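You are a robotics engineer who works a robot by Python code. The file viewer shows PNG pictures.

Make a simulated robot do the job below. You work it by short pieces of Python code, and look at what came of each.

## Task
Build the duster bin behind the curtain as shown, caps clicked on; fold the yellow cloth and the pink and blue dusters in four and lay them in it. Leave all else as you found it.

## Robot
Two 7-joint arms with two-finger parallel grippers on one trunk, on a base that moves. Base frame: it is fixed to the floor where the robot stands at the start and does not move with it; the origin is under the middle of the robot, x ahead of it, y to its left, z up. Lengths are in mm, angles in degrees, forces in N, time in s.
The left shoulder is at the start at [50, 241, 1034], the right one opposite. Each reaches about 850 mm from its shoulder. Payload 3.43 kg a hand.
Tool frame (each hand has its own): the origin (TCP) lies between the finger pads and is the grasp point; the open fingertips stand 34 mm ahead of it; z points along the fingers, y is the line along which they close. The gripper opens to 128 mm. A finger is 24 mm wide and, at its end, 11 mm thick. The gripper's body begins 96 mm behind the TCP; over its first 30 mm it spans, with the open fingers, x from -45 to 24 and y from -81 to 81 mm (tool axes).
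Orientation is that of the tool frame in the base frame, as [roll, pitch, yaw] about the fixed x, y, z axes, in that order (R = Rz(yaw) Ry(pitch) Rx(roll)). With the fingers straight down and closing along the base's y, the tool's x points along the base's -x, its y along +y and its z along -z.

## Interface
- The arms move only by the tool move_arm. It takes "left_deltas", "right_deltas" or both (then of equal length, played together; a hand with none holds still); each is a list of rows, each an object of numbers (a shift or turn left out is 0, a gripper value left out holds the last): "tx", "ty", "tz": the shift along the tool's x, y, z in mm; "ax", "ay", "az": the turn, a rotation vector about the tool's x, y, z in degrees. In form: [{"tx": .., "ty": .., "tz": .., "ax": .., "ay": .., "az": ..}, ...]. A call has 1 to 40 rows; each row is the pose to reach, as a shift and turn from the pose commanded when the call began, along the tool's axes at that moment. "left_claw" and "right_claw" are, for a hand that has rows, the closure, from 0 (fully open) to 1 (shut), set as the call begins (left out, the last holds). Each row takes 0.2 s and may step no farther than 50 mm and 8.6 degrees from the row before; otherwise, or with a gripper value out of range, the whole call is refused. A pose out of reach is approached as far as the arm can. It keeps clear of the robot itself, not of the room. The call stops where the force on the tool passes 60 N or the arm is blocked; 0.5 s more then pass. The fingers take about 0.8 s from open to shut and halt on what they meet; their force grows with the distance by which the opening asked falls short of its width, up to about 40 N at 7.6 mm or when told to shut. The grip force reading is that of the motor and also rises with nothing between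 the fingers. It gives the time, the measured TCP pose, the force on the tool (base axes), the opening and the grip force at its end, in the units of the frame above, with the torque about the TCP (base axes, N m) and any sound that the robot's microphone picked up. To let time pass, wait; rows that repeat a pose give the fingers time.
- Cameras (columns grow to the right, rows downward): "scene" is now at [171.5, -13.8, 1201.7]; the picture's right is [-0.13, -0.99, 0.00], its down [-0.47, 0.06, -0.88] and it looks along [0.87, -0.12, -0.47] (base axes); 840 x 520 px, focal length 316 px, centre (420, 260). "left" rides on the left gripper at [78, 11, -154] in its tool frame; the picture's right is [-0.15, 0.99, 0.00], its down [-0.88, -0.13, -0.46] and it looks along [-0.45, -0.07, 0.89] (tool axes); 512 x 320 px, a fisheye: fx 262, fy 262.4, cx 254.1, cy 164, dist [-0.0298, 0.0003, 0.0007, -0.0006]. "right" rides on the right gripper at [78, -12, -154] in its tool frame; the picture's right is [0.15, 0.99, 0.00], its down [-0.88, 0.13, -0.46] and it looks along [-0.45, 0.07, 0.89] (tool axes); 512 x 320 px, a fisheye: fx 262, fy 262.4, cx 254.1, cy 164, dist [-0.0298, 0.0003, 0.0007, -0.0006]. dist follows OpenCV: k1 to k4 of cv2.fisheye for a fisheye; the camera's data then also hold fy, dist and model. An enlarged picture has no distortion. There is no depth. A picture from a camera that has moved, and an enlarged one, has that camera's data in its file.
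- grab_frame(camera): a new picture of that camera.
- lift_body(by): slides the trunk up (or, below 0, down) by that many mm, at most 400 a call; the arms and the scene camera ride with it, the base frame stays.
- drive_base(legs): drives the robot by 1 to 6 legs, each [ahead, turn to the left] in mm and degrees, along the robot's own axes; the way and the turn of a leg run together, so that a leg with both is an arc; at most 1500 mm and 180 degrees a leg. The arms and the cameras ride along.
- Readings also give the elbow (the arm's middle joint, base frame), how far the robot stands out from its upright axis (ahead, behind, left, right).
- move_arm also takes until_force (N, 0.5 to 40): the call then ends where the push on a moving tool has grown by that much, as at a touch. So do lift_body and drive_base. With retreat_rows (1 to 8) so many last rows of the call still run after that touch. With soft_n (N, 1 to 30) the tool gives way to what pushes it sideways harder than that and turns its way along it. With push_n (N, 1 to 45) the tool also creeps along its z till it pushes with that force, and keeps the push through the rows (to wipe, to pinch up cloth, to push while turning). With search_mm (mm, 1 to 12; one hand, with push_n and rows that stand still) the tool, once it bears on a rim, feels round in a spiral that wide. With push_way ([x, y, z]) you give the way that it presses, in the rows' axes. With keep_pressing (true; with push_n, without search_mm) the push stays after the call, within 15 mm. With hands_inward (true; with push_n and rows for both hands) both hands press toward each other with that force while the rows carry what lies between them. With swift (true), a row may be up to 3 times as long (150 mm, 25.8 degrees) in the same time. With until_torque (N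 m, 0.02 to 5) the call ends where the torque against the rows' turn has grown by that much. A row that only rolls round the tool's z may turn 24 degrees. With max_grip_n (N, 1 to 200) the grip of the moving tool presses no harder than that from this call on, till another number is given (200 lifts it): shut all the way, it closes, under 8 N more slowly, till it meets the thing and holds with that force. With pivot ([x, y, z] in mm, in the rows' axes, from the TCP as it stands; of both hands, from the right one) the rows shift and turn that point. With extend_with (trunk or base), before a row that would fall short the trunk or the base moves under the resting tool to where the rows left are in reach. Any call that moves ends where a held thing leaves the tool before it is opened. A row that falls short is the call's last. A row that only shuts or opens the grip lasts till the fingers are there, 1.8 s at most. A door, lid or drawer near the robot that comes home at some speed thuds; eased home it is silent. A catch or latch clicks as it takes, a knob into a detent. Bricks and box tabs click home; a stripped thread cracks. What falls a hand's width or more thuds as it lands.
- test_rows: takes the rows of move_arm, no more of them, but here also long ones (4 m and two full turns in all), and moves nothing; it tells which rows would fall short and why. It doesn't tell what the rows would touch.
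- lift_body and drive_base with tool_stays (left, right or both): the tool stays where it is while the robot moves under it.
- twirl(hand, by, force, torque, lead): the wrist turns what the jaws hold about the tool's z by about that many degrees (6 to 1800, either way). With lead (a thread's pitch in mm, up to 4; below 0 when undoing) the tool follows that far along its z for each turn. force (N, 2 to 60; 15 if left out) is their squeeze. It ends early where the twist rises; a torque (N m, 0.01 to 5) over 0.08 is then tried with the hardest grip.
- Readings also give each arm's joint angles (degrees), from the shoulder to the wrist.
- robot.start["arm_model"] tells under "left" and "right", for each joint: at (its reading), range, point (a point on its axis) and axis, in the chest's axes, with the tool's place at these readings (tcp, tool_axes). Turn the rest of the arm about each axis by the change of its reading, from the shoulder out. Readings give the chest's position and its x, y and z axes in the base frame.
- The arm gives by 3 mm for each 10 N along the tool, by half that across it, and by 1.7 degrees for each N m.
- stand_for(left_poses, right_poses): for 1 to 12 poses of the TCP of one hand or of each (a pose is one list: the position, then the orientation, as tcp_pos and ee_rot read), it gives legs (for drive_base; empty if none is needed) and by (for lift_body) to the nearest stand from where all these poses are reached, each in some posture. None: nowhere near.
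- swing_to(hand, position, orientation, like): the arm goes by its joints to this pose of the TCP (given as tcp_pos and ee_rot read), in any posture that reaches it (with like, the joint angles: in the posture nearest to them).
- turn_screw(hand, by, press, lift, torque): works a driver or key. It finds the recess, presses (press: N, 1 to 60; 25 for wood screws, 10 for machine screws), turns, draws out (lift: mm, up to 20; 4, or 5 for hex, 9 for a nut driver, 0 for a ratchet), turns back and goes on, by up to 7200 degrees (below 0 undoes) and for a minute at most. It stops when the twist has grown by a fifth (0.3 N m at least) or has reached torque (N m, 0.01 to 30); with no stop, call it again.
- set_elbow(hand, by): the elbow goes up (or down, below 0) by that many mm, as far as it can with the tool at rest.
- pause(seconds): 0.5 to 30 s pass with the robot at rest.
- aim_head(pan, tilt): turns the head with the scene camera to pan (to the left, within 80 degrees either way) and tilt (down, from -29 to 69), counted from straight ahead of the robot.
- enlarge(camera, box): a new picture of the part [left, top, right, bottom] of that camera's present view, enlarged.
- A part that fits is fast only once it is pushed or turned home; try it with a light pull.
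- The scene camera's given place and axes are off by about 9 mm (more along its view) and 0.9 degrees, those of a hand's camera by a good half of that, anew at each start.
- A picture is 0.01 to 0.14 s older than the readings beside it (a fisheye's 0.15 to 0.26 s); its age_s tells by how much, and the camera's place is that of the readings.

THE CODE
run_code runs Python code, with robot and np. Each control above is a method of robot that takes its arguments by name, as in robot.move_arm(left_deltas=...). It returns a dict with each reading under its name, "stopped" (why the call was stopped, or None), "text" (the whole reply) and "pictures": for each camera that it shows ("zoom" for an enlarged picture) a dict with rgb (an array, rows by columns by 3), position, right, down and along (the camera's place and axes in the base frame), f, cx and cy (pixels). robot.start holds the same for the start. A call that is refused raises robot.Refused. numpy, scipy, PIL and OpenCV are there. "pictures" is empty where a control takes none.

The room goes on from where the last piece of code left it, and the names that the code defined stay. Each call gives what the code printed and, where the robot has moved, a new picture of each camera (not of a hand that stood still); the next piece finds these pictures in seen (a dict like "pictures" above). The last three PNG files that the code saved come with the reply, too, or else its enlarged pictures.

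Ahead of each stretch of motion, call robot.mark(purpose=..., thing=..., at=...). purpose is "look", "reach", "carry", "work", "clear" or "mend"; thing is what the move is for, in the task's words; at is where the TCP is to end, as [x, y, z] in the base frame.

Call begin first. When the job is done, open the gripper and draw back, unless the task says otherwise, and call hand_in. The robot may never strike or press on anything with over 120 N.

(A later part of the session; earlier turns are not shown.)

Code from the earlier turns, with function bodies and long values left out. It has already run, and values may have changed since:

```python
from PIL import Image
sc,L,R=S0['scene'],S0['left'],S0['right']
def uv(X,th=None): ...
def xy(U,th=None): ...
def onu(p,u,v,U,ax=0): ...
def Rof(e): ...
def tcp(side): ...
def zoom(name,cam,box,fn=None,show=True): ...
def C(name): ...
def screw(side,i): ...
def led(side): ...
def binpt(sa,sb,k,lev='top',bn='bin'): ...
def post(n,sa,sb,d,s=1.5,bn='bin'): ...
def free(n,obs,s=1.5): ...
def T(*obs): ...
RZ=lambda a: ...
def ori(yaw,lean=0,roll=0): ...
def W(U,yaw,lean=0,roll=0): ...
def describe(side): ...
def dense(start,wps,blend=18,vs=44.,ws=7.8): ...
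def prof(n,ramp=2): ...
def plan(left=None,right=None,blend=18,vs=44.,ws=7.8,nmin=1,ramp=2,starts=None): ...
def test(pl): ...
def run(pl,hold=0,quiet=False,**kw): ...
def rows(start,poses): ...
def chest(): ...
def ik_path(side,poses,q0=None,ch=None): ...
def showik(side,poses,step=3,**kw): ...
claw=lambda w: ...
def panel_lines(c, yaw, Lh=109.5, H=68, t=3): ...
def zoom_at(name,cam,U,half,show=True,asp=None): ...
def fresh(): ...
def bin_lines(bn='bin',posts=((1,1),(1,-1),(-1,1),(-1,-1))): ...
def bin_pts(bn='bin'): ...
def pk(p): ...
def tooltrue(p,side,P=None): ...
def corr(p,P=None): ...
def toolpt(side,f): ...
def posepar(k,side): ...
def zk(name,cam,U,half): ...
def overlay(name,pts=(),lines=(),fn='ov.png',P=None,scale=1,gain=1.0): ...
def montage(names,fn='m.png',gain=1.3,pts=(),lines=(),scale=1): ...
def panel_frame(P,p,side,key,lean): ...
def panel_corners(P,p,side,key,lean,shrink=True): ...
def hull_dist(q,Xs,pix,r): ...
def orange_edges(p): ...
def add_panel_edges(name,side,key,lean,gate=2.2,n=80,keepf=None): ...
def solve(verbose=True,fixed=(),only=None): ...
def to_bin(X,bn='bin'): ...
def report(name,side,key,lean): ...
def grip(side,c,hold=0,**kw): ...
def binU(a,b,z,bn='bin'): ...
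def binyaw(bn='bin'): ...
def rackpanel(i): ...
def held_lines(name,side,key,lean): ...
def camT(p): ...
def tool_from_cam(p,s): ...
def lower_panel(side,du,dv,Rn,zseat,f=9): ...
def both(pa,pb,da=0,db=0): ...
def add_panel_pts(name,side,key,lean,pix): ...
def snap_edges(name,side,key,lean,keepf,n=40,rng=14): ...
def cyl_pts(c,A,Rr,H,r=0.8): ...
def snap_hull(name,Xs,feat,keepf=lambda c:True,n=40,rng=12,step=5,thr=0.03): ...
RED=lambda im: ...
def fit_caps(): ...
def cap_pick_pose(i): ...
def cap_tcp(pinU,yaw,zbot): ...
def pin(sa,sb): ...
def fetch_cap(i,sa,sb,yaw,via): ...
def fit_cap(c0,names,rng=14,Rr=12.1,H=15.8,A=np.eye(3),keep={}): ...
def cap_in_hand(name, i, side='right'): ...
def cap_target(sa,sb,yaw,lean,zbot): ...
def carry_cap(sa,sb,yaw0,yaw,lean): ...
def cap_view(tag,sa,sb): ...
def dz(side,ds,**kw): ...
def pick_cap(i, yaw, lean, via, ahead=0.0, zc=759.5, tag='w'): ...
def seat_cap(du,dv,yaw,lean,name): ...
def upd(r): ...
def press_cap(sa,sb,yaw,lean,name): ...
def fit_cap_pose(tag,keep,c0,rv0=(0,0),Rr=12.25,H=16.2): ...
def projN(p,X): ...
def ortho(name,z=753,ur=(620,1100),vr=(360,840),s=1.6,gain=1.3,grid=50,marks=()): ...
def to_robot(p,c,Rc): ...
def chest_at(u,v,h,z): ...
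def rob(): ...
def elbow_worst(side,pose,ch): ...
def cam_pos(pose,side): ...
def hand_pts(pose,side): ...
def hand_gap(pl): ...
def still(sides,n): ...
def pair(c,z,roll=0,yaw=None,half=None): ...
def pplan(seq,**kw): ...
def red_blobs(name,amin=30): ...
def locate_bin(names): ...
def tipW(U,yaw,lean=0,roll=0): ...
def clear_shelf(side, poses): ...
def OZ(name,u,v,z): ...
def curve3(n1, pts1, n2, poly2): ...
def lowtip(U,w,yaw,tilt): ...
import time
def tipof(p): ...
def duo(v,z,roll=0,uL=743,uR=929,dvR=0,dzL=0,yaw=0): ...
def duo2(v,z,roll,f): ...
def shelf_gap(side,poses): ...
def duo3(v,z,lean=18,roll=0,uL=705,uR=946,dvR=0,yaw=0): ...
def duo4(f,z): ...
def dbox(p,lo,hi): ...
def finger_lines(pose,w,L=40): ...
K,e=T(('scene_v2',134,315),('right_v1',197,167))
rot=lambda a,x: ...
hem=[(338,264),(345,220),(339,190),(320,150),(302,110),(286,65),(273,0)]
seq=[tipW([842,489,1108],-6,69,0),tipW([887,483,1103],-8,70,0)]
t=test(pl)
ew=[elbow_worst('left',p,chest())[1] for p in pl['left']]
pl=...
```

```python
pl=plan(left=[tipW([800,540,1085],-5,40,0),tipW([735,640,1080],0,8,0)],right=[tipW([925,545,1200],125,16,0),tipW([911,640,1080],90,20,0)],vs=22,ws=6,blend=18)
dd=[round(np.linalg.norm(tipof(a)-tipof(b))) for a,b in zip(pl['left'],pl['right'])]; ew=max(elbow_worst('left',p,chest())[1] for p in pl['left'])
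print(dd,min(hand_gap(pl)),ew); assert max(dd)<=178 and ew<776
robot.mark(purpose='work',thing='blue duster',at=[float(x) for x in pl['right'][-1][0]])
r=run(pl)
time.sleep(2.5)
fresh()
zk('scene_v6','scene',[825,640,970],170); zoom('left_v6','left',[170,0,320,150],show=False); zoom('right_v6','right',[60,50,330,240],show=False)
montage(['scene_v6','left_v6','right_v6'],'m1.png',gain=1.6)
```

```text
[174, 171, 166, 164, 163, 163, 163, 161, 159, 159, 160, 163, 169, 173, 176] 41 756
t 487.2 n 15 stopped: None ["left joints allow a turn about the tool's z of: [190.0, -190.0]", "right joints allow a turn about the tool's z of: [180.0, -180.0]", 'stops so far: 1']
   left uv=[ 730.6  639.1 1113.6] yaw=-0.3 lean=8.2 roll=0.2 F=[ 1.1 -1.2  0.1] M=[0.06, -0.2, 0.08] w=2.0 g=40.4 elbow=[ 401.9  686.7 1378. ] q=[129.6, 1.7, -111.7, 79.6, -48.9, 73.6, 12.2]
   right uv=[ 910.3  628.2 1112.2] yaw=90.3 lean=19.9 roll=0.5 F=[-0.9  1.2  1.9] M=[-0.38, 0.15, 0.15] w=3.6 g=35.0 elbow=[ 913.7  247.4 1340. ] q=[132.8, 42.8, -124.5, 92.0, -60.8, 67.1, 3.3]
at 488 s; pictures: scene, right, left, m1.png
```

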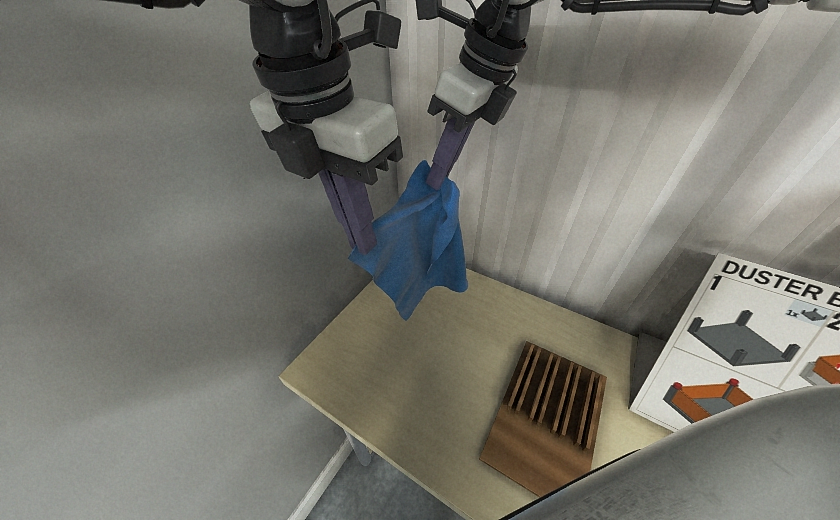

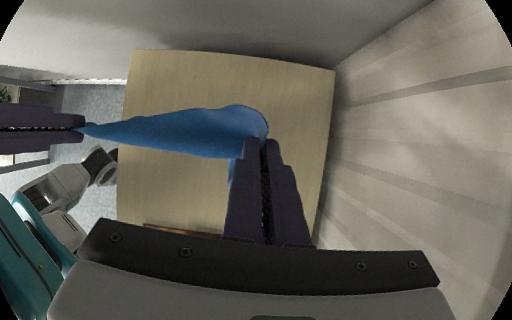

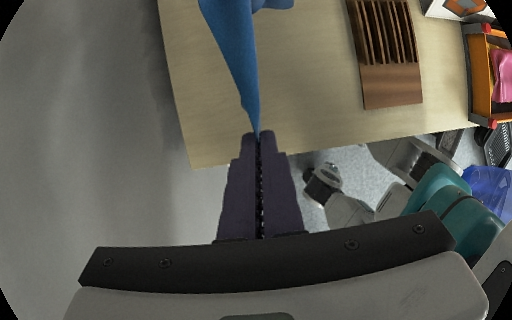

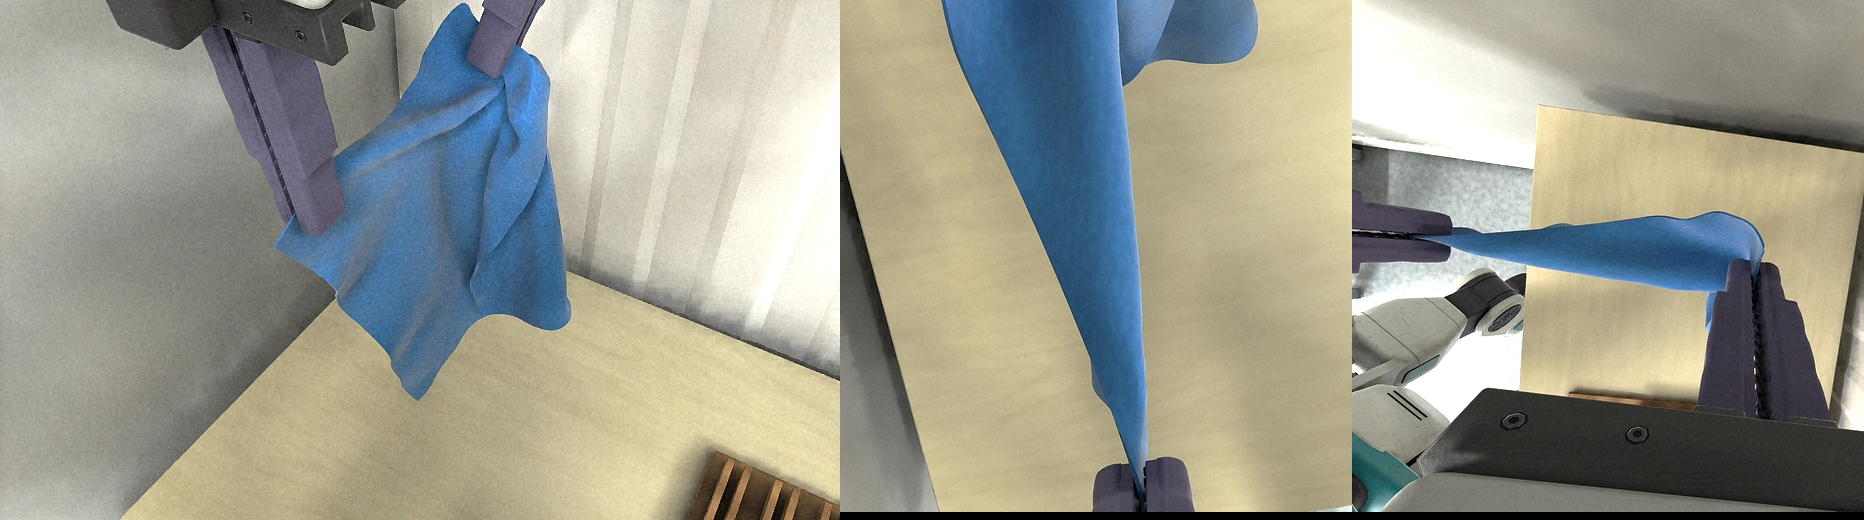

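```python
print([onu(C('scene_v6'),418,400,U).round() for U in(690,710,730,750,770)],[onu(C('scene_v6'),275,243,U).round() for U in(690,700,710)])
print([OZ('left_v6',u-840,v,1090).round() for u,v in[(1138,465),(1095,365),(1020,200),(960,60)]])
pl=plan(left=[tipW([715,545,1060],0,8,0)],right=[tipW([897,545,1060],125,42,0)],vs=18,ws=4.5)
test(pl); print(min(hand_gap(pl)),max(elbow_worst('left',p,chest())[1] for p in pl['left']),shelf_gap('right',pl['right']),max(uv(a)[0]+r_ for p in pl['right'] for a,r_ in zip(*hand_pts(p,'right'))))
```

```text
[array([ 690.,  546., 1043.]), array([ 710.,  562., 1008.]), array([730., 577., 972.]), array([750., 593., 937.]), array([770., 609., 901.])] [array([ 690.,  620., 1105.]), array([ 700.,  632., 1091.]), array([ 710.,  644., 1077.])]
[array([ 747.,  639., 1090.]), array([ 775.,  646., 1090.]), array([ 816.,  658., 1090.]), array([ 847.,  666., 1090.])]
12 rows: every row is in reach
44 739 (8, array([ 933.,  105., 1233.])) 1062.6253381351567
at 488 s; pictures: scene
```

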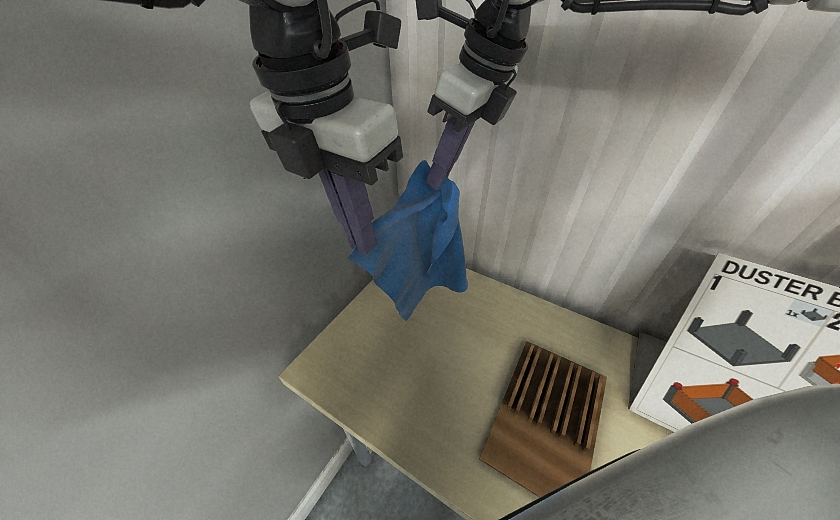

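```python
poly=[(408,250),(400,230),(368,212),(340,219),(308,215),(260,224),(208,232),(150,236),(98,240)]
for x in curve3('scene_v6',[(478,22),(465,3),(445,22),(420,70),(385,120),(345,150)],'right_v6',poly): print(x)
print('lobe',T(('scene_v6',560,329),('left_v6',1250-840,50)))
print('bump',T(('scene_v6',418,400),('left_v6',1098-840,385)),T(('scene_v6',418,400),('right_v6',1560-1352,223)))
zoom('scene_v7','scene',[395,150,490,300],show=False); montage(['scene_v7'],'m.png',gain=2,scale=1.5)
```

```text
(array([ 913.8,  651.8, 1102.3]), np.float64(11.5))
(array([ 908.5,  658.2, 1115.6]), np.float64(0.2))
(array([ 900.1,  667.7, 1104.1]), np.float64(0.1))
(array([ 871.3,  667.9, 1084.4]), np.float64(0.3))
(array([ 816. ,  654.2, 1084.2]), np.float64(0.1))
(array([ 764.1,  639.8, 1101.1]), np.float64(0.3))
lobe (array([896.1, 565.4, 876.2]), [1.7, 1.7])
bump (array([765.2, 639.5, 889.9]), [28.0, 28.0]) (array([748.8, 629.6, 923.3]), [31.2, 31.2])
at 488 s; pictures: m.png
```

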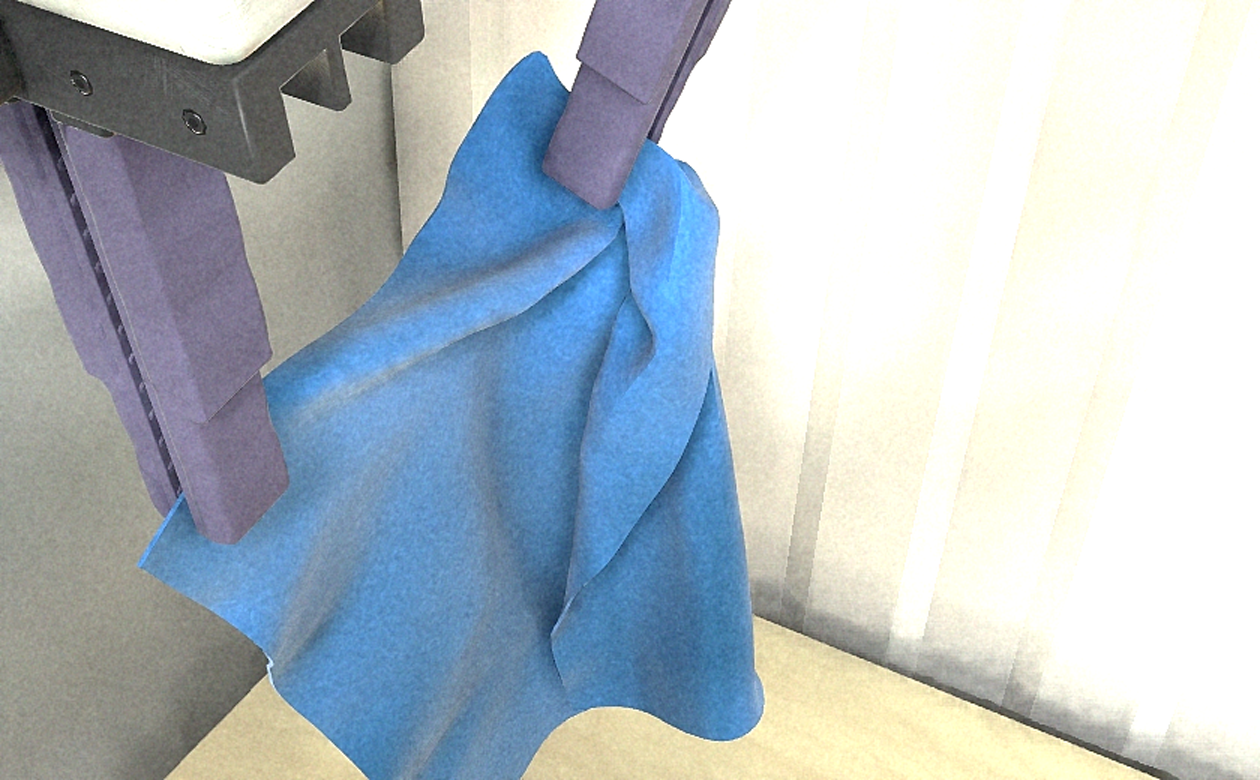

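```python
def duo5(v,z,dv,dz,lean):
    du=np.sqrt(178**2-dv**2-dz**2)
    return tipW([725,v,z],0,8,0),tipW([725+du,v-dv,z-dz],90,lean,0)
seq=[duo5(520,1030,0,25,15),duo5(525,985,5,25,12),duo5(605,935,15,22,16),duo5(680,860,25,15,20),duo5(712,800,30,8,22),duo5(720,772,32,2,22)]
pl=pplan(seq,vs=28,blend=14)
t=test(pl); ew=max(elbow_worst('left',p,chest())[1] for p in pl['left']); sg=shelf_gap('right',pl['right']); print(min(hand_gap(pl)),ew,sg)
assert ew<776 and sg[0]>30 and min(hand_gap(pl))>15 and 'every row' in t['text']
r=run(pl)
fresh()
zk('scene_v8','scene',[825,610,760],130)
montage(['scene_v8','cur_left','cur_right'],'m1.png',gain=1.7)
```

```text
19 rows: every row is in reach
37 765 (79, array([ 924.,  350., 1204.]))
t 492.6 n 19 stopped: None ["left joints allow a turn about the tool's z of: [180.0, -170.0]", "right joints allow a turn about the tool's z of: [150.0, -190.0]", 'stops so far: 1']
   left uv=[718.8 719.3 805.3] yaw=0.3 lean=8.2 roll=-0.1 F=[ 0.9 -1.8 -1.1] M=[0.23, -0.33, -0.02] w=2.0 g=40.0 elbow=[ 434.5  744.8 1202. ] q=[95.1, 2.6, -127.8, 74.3, -74.3, 47.9, 11.4]
   right uv=[901.7 676.9 802.7] yaw=90.0 lean=22.3 roll=0.0 F=[-2.8  1.   6.5] M=[-0.37, -0.22, 0.05] w=3.6 g=34.6 elbow=[ 931.7  335.1 1182. ] q=[91.3, 34.6, -124.0, 83.2, -91.5, 35.6, 16.2]
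at 493 s; pictures: scene, right, left, m1.png
```

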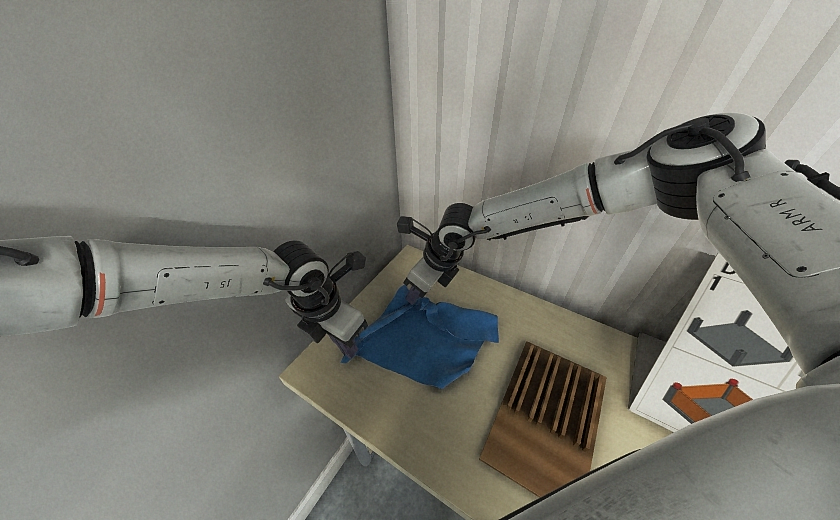

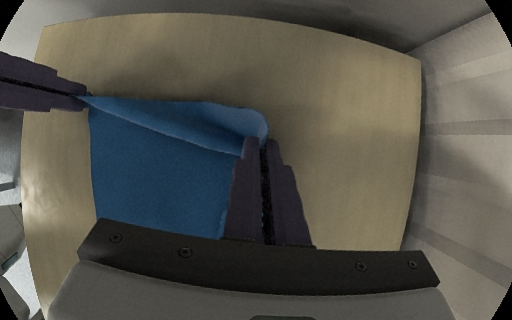

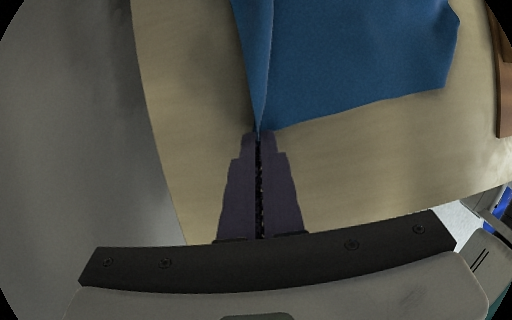

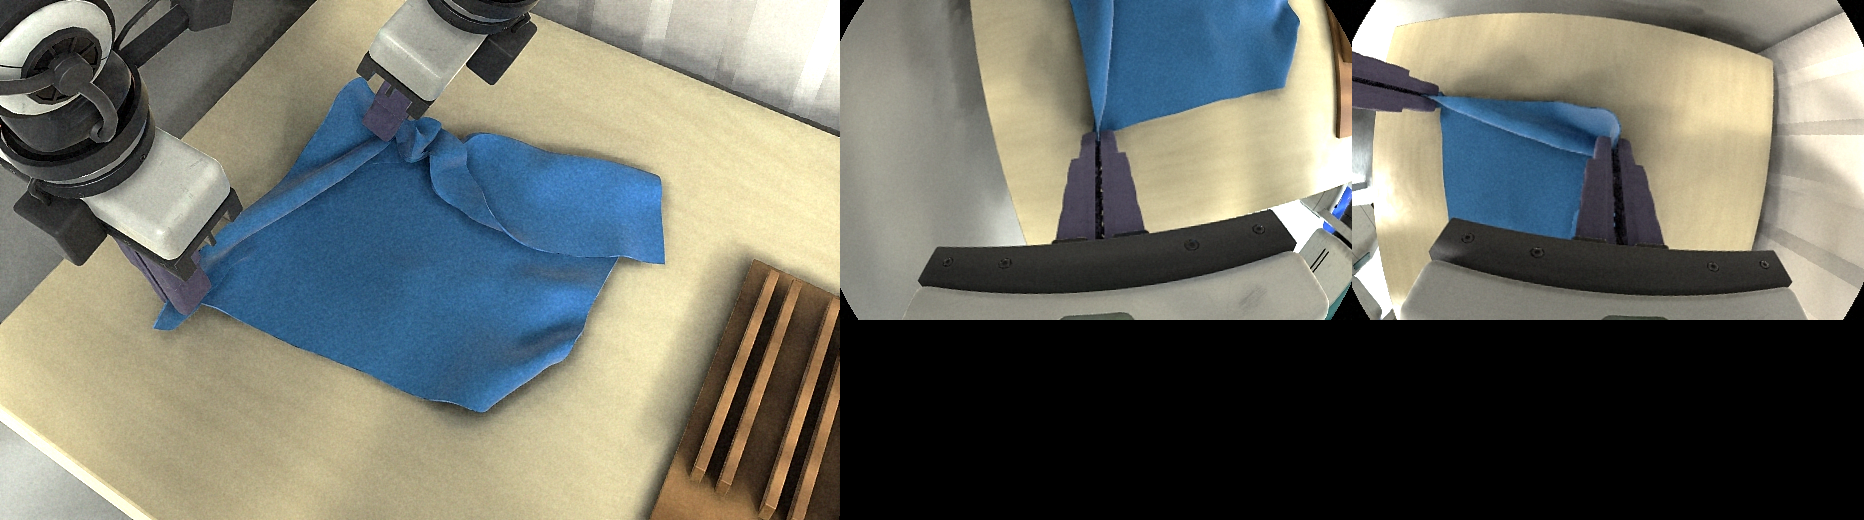

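```python
robot.mark(purpose='reach',thing='blue duster',at=[float(x) for x in xy(np.array([925,735,790.]))])
r=grip('right',claw(36),quiet=True)
seq=[tipW([912,672,810],86,20,0),tipW([935,690,840],50,10,4),tipW([935,705,835],5,0,8)]
pl=plan(right=seq,vs=28,blend=10)
t=test(pl); hg=hand_gap(both({'left':[tcp('left')]},pl)); print(hg)
assert min(hg)>15
r=run(pl)
fresh()
zk('scene_v9','scene',[900,680,760],80); zk('right_v9','right',[900,690,760],110)
montage(['scene_v9','right_v9'],'m1.png',gain=1.9)
Image.fromarray(np.hstack([ortho(n,z=754,ur=(670,1020),vr=(440,800),s=1.7,gain=1.8) for n in('cur_scene','cur_left','cur_right')])).save('o.png')
```

```text
14 rows: every row is in reach
[64, 61, 55, 47, 43, 43, 48, 54, 61, 68, 77, 85, 84, 84]
t 497.6 n 14 stopped: None ["right joints allow a turn about the tool's z of: [100.0, -250.0]", 'stops so far: 1']
   right uv=[934.5 699.7 867.9] yaw=4.5 lean=0.5 roll=7.7 F=[0.4 1.1 0.8] M=[-0.15, -0.12, 0.05] w=35.6 g=0.1 elbow=[ 901.3  388.  1207. ] q=[95.9, 23.5, -120.8, 61.3, -69.9, 60.4, 82.3]
at 498 s; pictures: scene, right, m1.png, o.png
```

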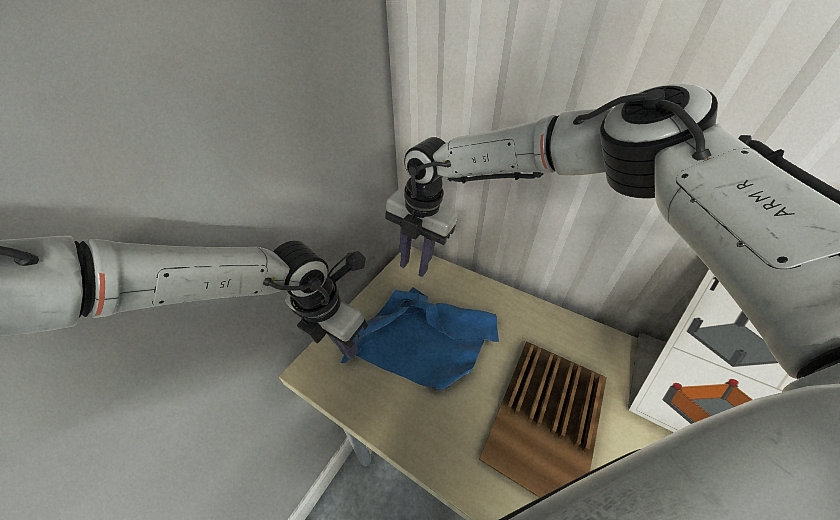

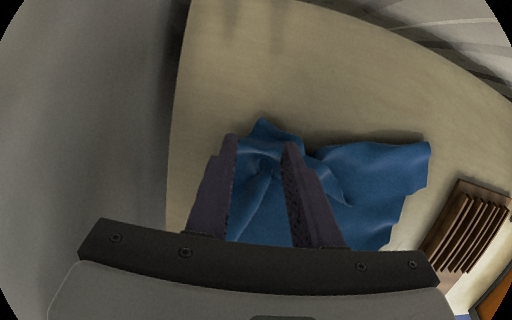

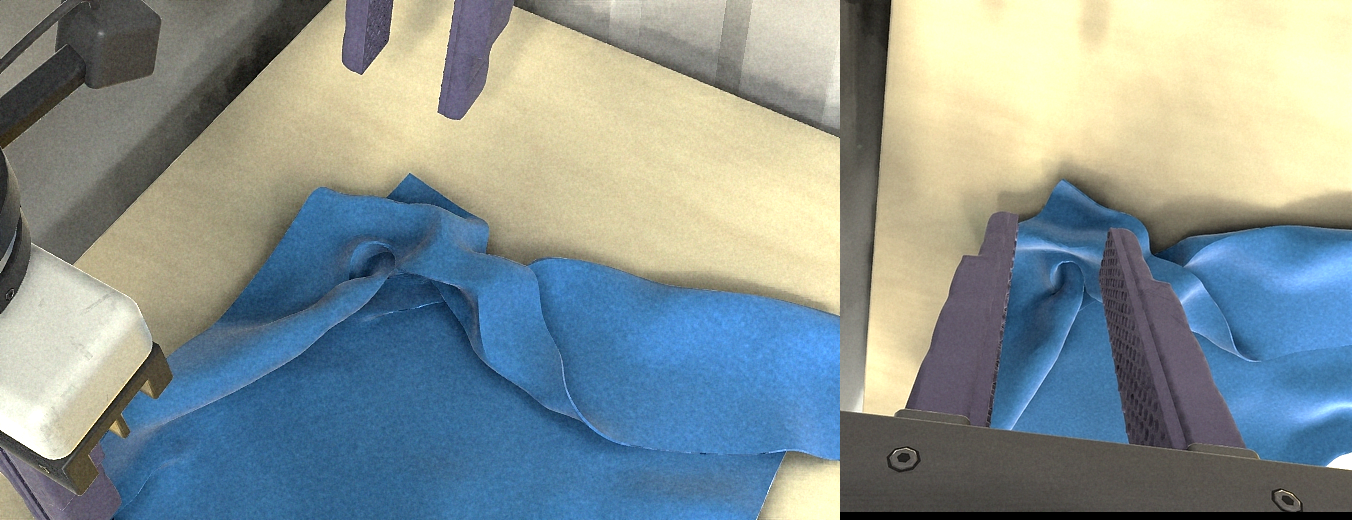

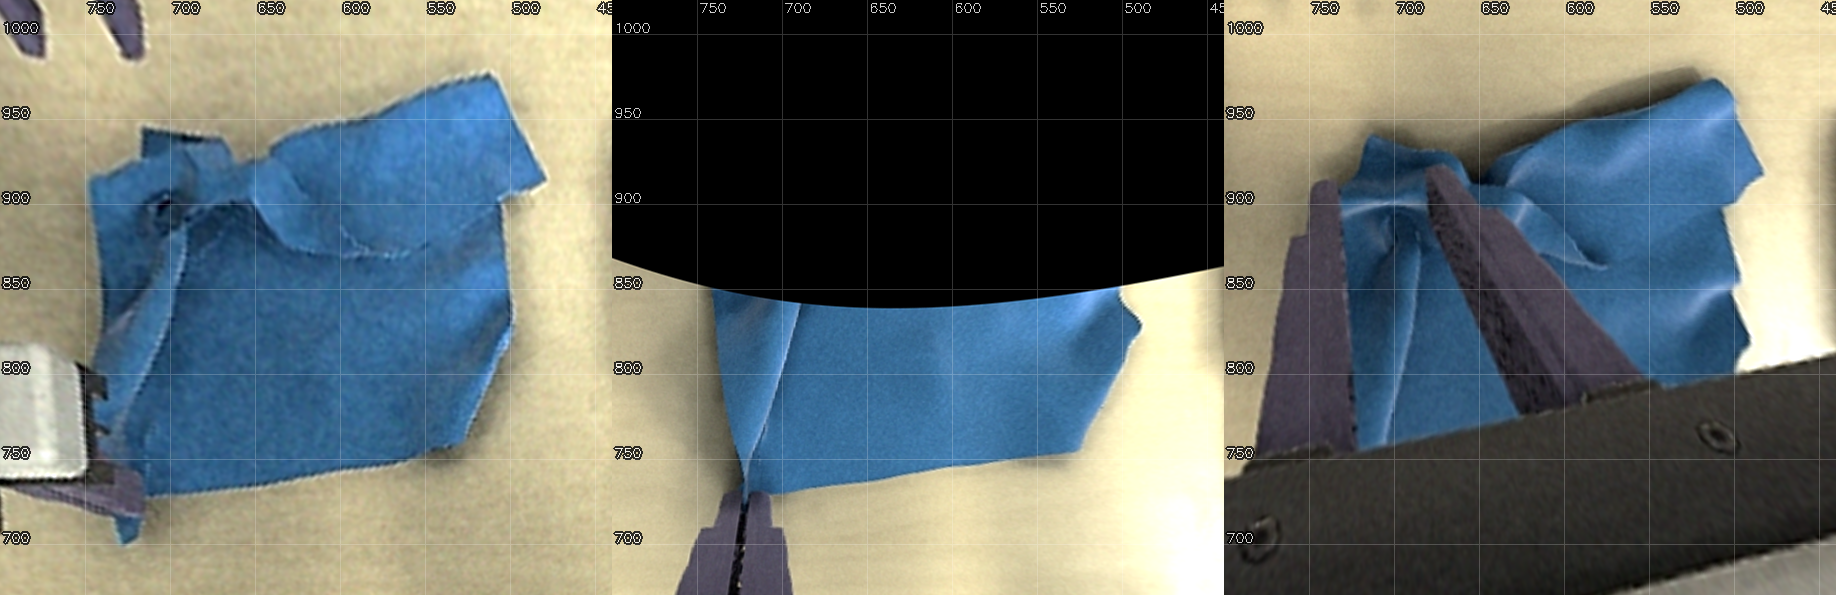

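```python
zk('scene_w1','scene',[920,700,760],36); zk('right_w1','right',[925,700,760],42)
montage(['scene_w1','right_w1'],'m1.png',gain=2.1)
```

```text
at 498 s; pictures: m1.png
```

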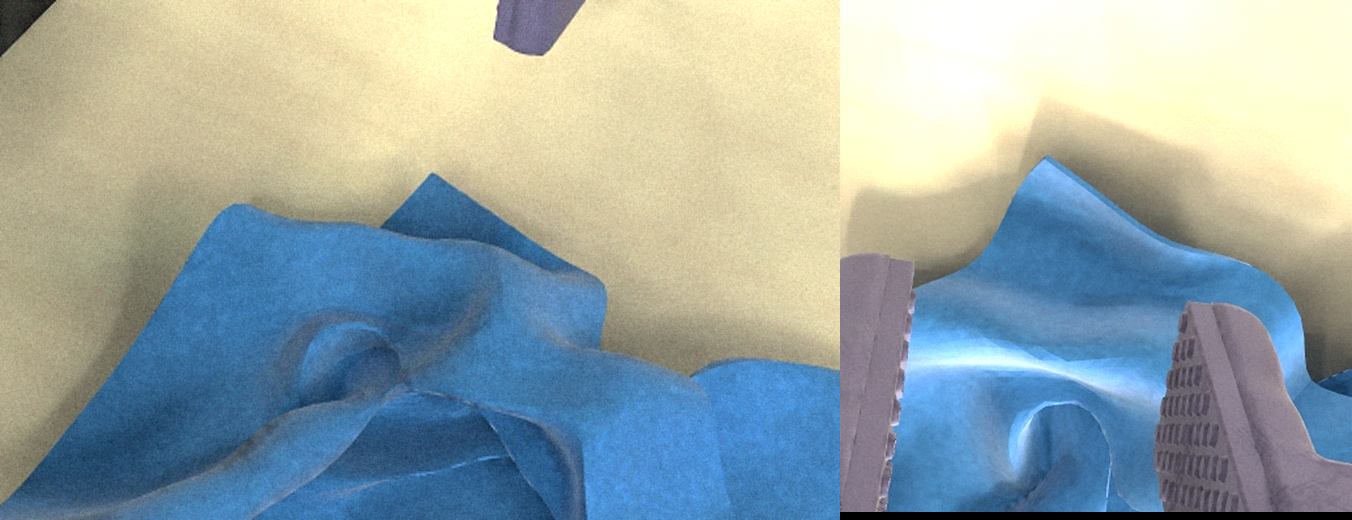

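```python
print('K1',T(('scene_w1',433,174),('right_w1',208,156)))
for x in curve3('scene_w1',[(410,197),(385,223)],'right_w1',[(208,156),(180,190),(150,240),(125,268),(76,287)]): print('hem1',x)
for x in curve3('scene_w1',[(490,213),(540,245),(595,277)],'right_w1',[(208,156),(270,203),(330,243),(415,265),(450,295)]): print('hem2',x)
print('ridge',T(('scene_w1',490,245),('right_w1',330,405)))
G=W([930,712,786],-18,0,0)
montage(['scene_w1','right_w1'],'m1.png',gain=2.1,lines=finger_lines(G,34,20))
test(plan(right=[G]))
```

```text
K1 (array([942.1, 713.5, 758.3]), [0.4, 0.4])
hem1 (array([935.9, 715.8, 755.8]), np.float64(0.4))
hem1 (array([929.4, 718. , 752.4]), np.float64(0.5))
hem2 (array([936.5, 696. , 762.2]), np.float64(0.2))
hem2 (array([934.1, 682.1, 763.2]), np.float64(0.7))
hem2 (array([932.4, 667.7, 764. ]), np.float64(0.8))
ridge (array([913. , 680.7, 785.2]), [0.4, 0.4])
6 rows: every row is in reach
at 498 s; pictures: scene, m1.png
```

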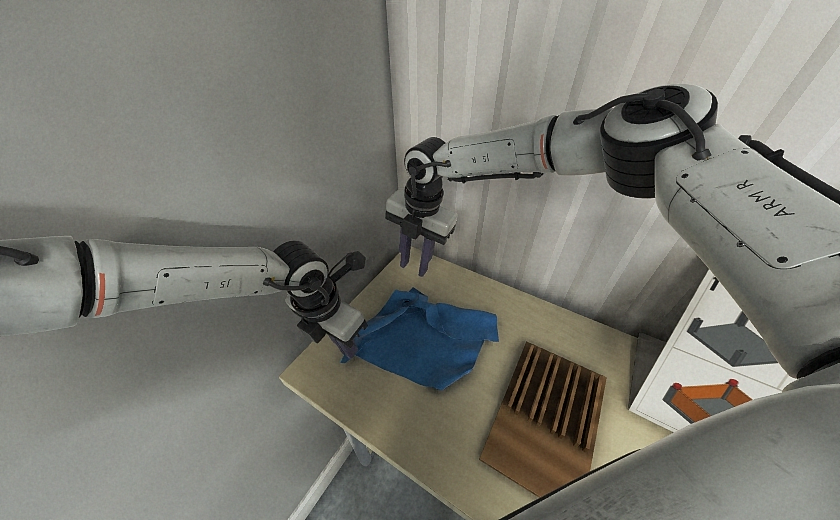

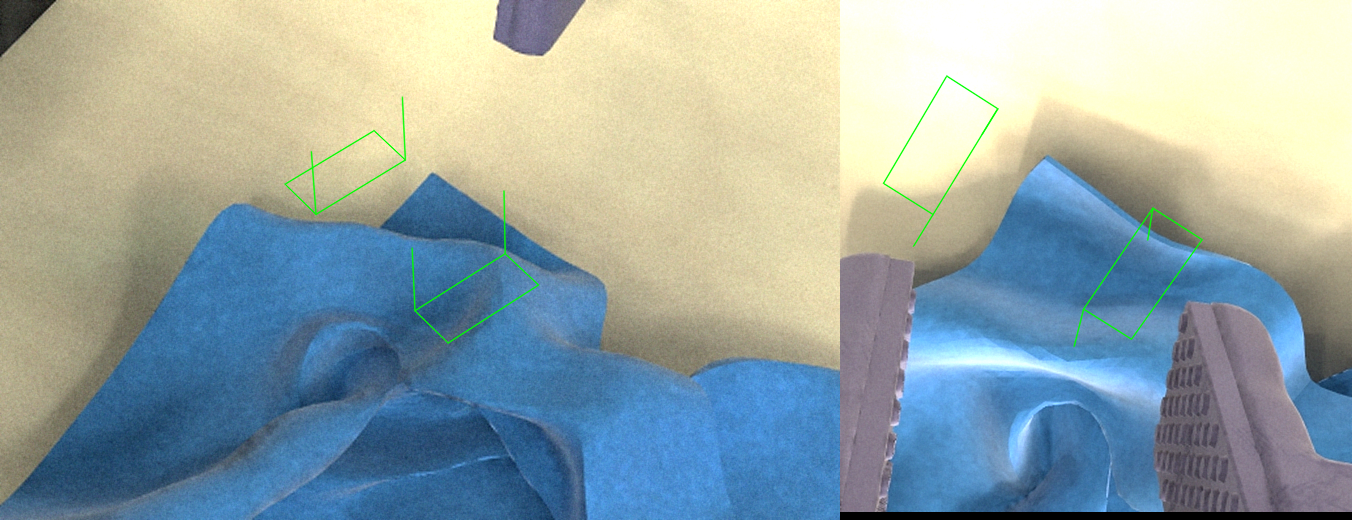

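```python
import inspect
fresh()
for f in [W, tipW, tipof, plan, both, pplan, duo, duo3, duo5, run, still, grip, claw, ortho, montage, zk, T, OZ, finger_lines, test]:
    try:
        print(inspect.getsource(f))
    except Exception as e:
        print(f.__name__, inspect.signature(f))
describe()
```

```text
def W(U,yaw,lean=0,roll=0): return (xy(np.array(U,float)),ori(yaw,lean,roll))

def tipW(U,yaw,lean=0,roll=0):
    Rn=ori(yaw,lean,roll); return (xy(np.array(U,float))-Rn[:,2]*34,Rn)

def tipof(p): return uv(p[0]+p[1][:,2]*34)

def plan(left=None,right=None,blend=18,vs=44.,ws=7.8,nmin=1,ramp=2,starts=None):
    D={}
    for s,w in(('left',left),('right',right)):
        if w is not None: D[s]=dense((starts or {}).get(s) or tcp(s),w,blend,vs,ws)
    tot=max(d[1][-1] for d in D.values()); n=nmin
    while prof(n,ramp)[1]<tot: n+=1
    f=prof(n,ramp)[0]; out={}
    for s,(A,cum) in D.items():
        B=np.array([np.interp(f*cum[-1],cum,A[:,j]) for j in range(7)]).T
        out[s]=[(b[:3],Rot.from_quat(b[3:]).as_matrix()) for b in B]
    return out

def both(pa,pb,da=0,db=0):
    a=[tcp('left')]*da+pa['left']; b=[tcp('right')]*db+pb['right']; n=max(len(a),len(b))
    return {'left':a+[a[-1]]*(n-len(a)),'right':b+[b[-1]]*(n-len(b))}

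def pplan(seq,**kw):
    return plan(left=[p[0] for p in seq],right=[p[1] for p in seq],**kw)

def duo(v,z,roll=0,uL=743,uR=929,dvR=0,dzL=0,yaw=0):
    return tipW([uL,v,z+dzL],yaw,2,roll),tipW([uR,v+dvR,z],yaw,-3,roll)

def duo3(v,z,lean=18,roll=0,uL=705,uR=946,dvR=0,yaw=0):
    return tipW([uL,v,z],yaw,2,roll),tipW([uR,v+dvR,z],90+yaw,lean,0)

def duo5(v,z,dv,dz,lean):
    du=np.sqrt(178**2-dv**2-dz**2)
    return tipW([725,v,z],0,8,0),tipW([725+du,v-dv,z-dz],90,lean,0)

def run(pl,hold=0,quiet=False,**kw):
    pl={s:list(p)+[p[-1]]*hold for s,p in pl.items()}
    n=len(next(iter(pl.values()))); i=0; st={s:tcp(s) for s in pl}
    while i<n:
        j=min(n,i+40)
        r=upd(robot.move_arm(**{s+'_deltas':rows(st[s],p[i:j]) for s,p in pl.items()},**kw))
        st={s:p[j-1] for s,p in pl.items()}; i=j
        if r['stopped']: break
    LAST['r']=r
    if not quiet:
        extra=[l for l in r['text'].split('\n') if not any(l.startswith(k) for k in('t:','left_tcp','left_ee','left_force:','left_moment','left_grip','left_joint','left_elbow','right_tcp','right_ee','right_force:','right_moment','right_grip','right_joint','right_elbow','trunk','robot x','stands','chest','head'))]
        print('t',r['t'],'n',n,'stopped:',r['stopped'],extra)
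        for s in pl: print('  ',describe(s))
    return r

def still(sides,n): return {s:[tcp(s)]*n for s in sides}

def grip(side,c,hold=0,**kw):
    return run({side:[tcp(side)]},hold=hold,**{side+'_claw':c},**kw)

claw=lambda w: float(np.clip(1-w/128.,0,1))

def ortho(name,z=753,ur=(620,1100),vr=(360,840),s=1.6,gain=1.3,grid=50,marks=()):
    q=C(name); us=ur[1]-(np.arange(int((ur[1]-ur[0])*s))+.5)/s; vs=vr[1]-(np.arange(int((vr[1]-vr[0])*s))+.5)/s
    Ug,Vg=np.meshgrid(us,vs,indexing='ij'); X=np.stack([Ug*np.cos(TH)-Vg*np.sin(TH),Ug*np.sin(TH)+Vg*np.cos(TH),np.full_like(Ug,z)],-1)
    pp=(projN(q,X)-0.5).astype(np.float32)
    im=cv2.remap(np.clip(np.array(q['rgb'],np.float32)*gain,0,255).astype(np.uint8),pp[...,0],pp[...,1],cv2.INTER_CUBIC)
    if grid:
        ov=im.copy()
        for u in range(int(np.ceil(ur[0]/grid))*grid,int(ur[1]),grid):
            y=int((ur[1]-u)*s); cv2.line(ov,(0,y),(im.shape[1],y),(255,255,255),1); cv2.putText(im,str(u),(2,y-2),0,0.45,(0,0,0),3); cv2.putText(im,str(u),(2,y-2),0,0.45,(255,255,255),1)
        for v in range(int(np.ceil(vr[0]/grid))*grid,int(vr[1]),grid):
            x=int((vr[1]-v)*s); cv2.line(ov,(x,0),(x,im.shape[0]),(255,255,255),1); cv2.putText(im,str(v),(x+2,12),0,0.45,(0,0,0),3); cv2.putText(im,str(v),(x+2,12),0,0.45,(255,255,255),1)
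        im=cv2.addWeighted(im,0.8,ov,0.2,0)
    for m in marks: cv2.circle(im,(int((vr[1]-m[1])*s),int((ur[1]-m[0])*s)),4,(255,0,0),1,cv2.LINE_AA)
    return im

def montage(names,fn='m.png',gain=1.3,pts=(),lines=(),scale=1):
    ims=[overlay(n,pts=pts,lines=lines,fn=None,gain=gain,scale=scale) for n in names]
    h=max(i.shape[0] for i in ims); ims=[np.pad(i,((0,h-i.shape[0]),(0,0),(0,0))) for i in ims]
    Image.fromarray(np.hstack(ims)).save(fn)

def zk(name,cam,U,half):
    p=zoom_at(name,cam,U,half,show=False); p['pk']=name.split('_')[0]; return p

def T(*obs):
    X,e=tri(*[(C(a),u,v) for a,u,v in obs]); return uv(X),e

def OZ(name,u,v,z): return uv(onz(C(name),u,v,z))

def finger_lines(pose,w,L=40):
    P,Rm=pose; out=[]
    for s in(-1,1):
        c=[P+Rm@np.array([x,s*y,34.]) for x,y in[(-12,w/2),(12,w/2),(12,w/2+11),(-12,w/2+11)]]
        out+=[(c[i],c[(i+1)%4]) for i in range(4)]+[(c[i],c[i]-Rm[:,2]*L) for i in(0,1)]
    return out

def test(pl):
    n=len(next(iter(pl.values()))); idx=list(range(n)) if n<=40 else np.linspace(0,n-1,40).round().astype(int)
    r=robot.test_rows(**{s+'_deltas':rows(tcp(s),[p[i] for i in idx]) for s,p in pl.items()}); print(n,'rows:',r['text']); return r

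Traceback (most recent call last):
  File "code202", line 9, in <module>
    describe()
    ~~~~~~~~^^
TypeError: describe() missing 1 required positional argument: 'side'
at 498 s; pictures: none, as the robot has not moved
```

```python
print(describe('left')); print(describe('right'))
zk('a_r','right',[925,695,760],75)
zk('a_s','scene',[840,620,760],220)
zk('a_l','left',[900,690,760],110)
montage(['a_r'],'m1.png',gain=1.2)
montage(['a_s'],'m2.png',gain=1.2)
montage(['a_l'],'m3.png',gain=1.2)
```

```text
left uv=[718.7 719.7 805.6] yaw=0.3 lean=8.1 roll=-0.1 F=[-2.1 -1.9 -1. ] M=[0.34, -0.51, -0.03] w=2.0 g=39.9 elbow=[ 434.5  744.8 1203. ] q=[95.1, 2.5, -127.8, 74.3, -74.3, 47.9, 11.4]
right uv=[934.5 699.7 867.9] yaw=4.5 lean=0.5 roll=7.7 F=[0.4 1.1 0.8] M=[-0.15, -0.12, 0.05] w=35.6 g=0.1 elbow=[ 901.3  388.  1207. ] q=[95.9, 23.5, -120.8, 61.3, -69.9, 60.4, 82.3]
at 498 s; pictures: m1.png, m2.png, m3.png
```

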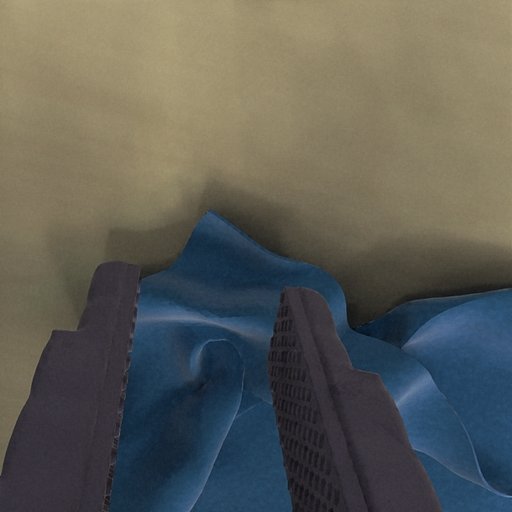

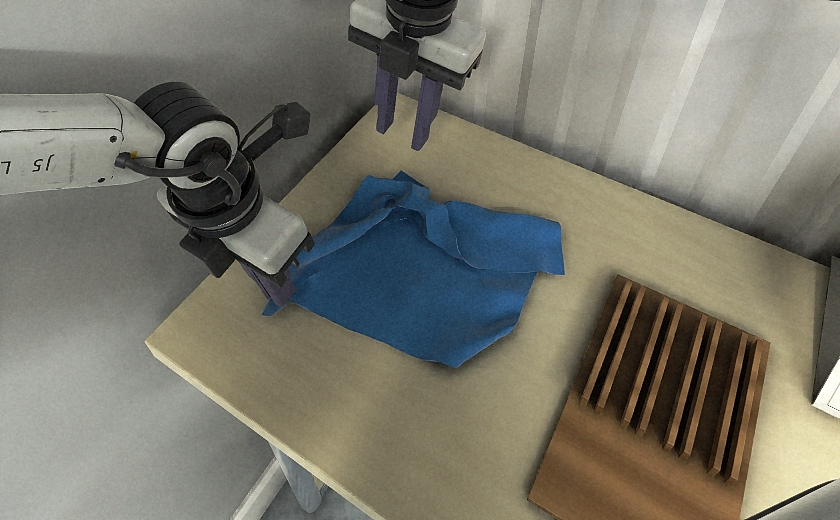

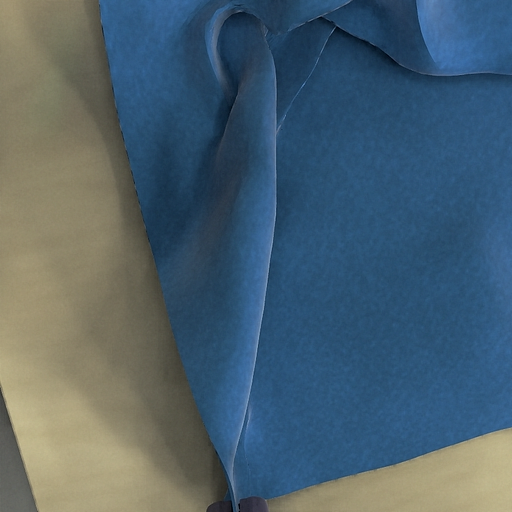

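```python
zk('b_s','scene',[915,690,765],60)
zk('b_l','left',[920,690,765],45)
G=W([931,693,786],78,0,0)
L=finger_lines(G,32)
K=[xy(np.array(p,float)) for p in [(942,713.5,758),(936.5,696,762),(934,682,763),(932,668,764)]]
montage(['b_s'],'m1.png',gain=1.5,pts=K,lines=L)
montage(['b_l','a_r'],'m2.png',gain=1.4,pts=K,lines=L)
montage(['b_s'],'m3.png',gain=1.7)
```

```text
Traceback (most recent call last):
  File "code204", line 3, in <module>
    zk('b_l','left',[920,690,765],45)
    ~~^^^^^^^^^^^^^^^^^^^^^^^^^^^^^^^
  File "code31", line 3, in zk
    p=zoom_at(name,cam,U,half,show=False); p['pk']=name.split('_')[0]; return p
  File "code27", line 19, in zoom_at
    return zoom(name,cam,box,show=show)
  File "code14", line 12, in zoom
    p=dict(robot.enlarge(camera=cam,box=[int(b) for b in box])['pictures']['zoom']); p['cam']=cam
           ~~~~~~~~~~~~~^^^^^^^^^^^^^^^^^^^^^^^^^^^^^^^^^^^^^^
Refused: -31 is not a number from 0 to 320
at 498 s; pictures: 980_zoom.png
```

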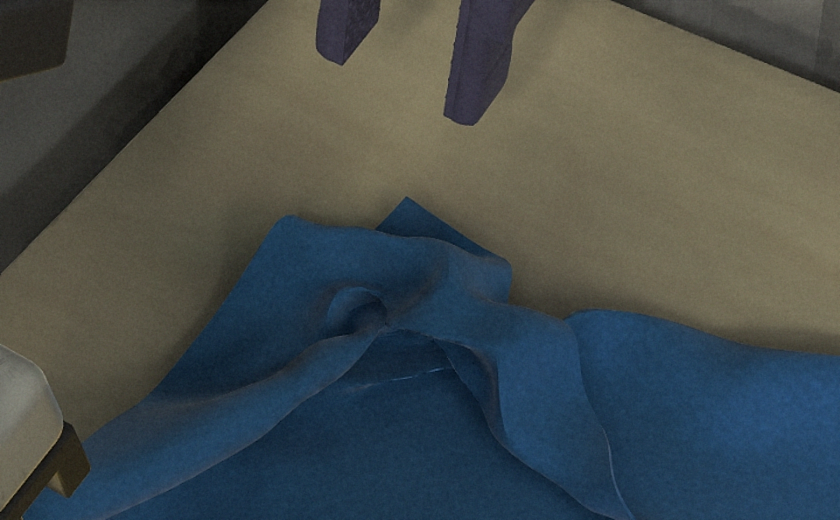

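```python
G=W([932,694,786],78,0,0)
L=finger_lines(G,30)
K=[xy(np.array(p,float)) for p in [(942,713.5,758),(936.5,696,762),(934,682,763),(932,668,764)]]
montage(['b_s'],'m1.png',gain=1.5,pts=K,lines=L)
montage(['a_r'],'m2.png',gain=1.4,pts=K,lines=L,scale=1.5)
Image.fromarray(ortho('a_r',z=758,ur=(880,980),vr=(640,760),s=6,gain=1.4,grid=10)).save('m3.png')
pl=plan(right=[W([934,696,845],60,0,2),W([932,694,815],78,0,0),W([932,694,797],78,0,0)])
test(pl); print(hand_gap({'left':[tcp('left')]*len(pl['right']),'right':pl['right']}))
```

```text
12 rows: every row is in reach
[82, 83, 81, 75, 69, 64, 58, 54, 50, 49, 52, 58]
at 498 s; pictures: scene, m1.png, m2.png, m3.png
```

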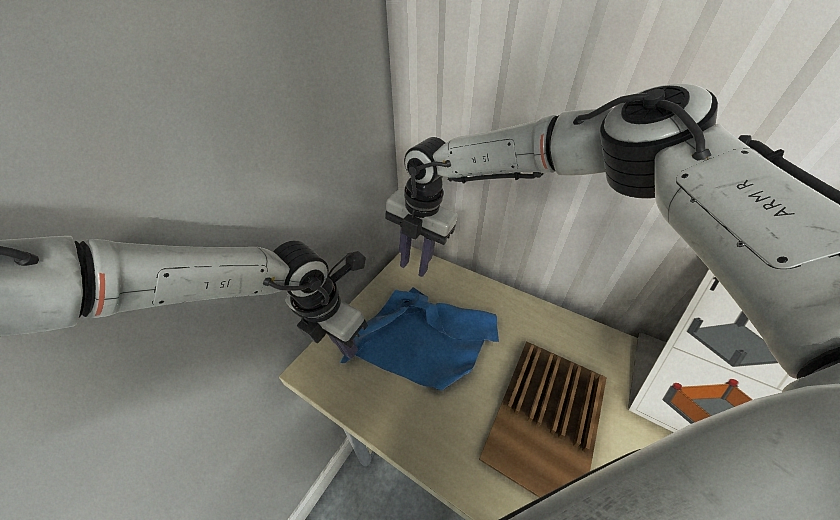

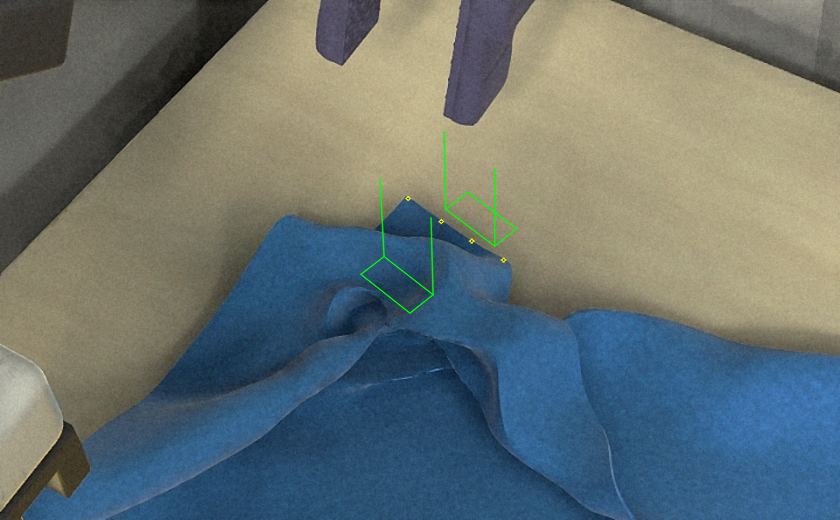

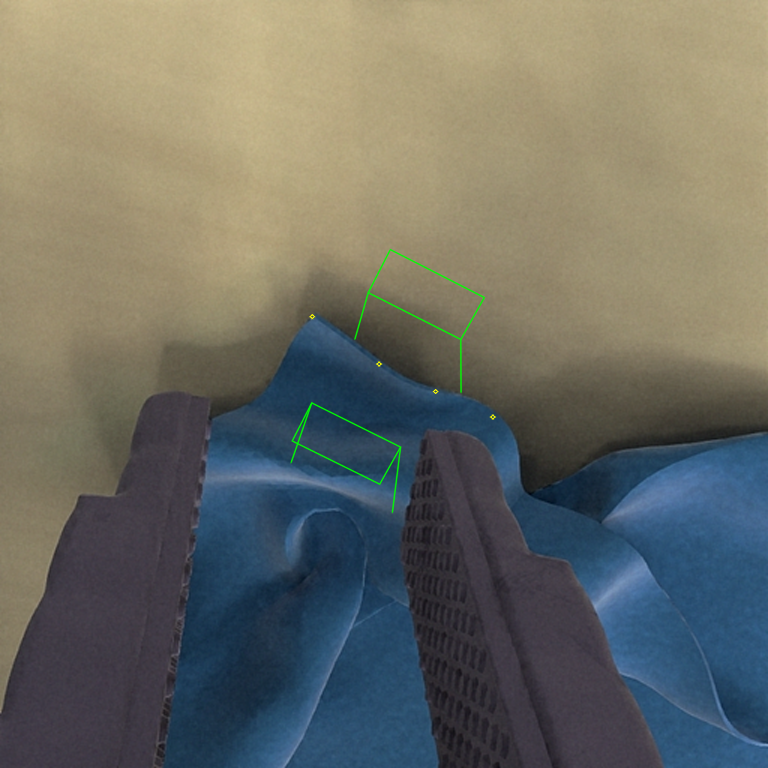

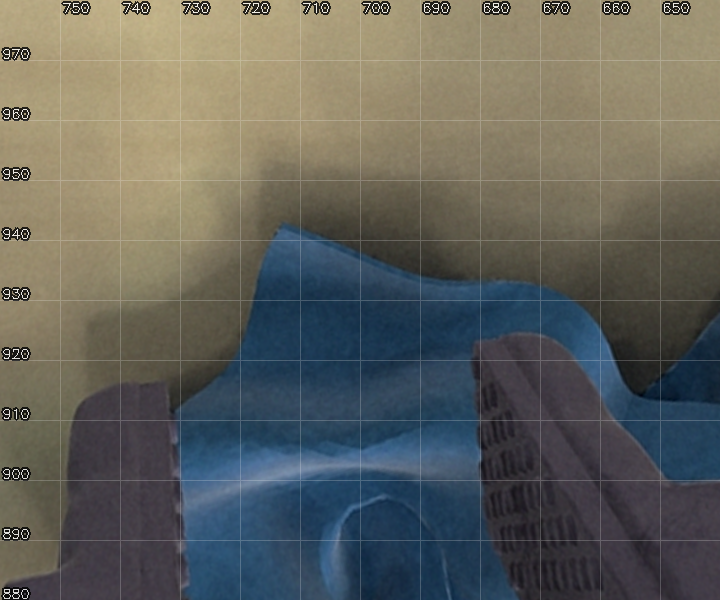

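```python
Gt=W([930.5,696,785],78,0,0)
robot.mark(purpose='reach',thing='blue duster',at=Gt[0].round().tolist())
pl=plan(right=[W([939,697,835],62,0,2),W([939,696,806],78,0,0),W([931,696,798],78,0,0)],blend=6,vs=30)
print(hand_gap({'left':[tcp('left')]*len(pl['right']),'right':pl['right']}))
r=run(pl,right_claw=claw(28))
fresh()
zk('c_s','scene',[915,690,765],60)
zk('c_r','right',[925,695,760],90)
montage(['c_s'],'m1.png',gain=1.6)
montage(['c_r'],'m2.png',gain=1.5,scale=1.5)
```

```text
[82, 84, 83, 77, 72, 67, 63, 59, 57, 57, 59, 56]
t 500.4 n 12 stopped: None ["right joints allow a turn about the tool's z of: [170.0, -170.0]", 'stops so far: 1']
   right uv=[931.7 696.3 798.3] yaw=78.0 lean=-0.1 roll=-0.2 F=[0.5 2.3 2.3] M=[-0.36, 0.0, 0.33] w=28.4 g=0.0 elbow=[ 869.5  424.4 1145. ] q=[83.7, 14.6, -115.4, 43.2, -74.2, 67.4, 3.5]
at 500 s; pictures: scene, right, m1.png, m2.png
```

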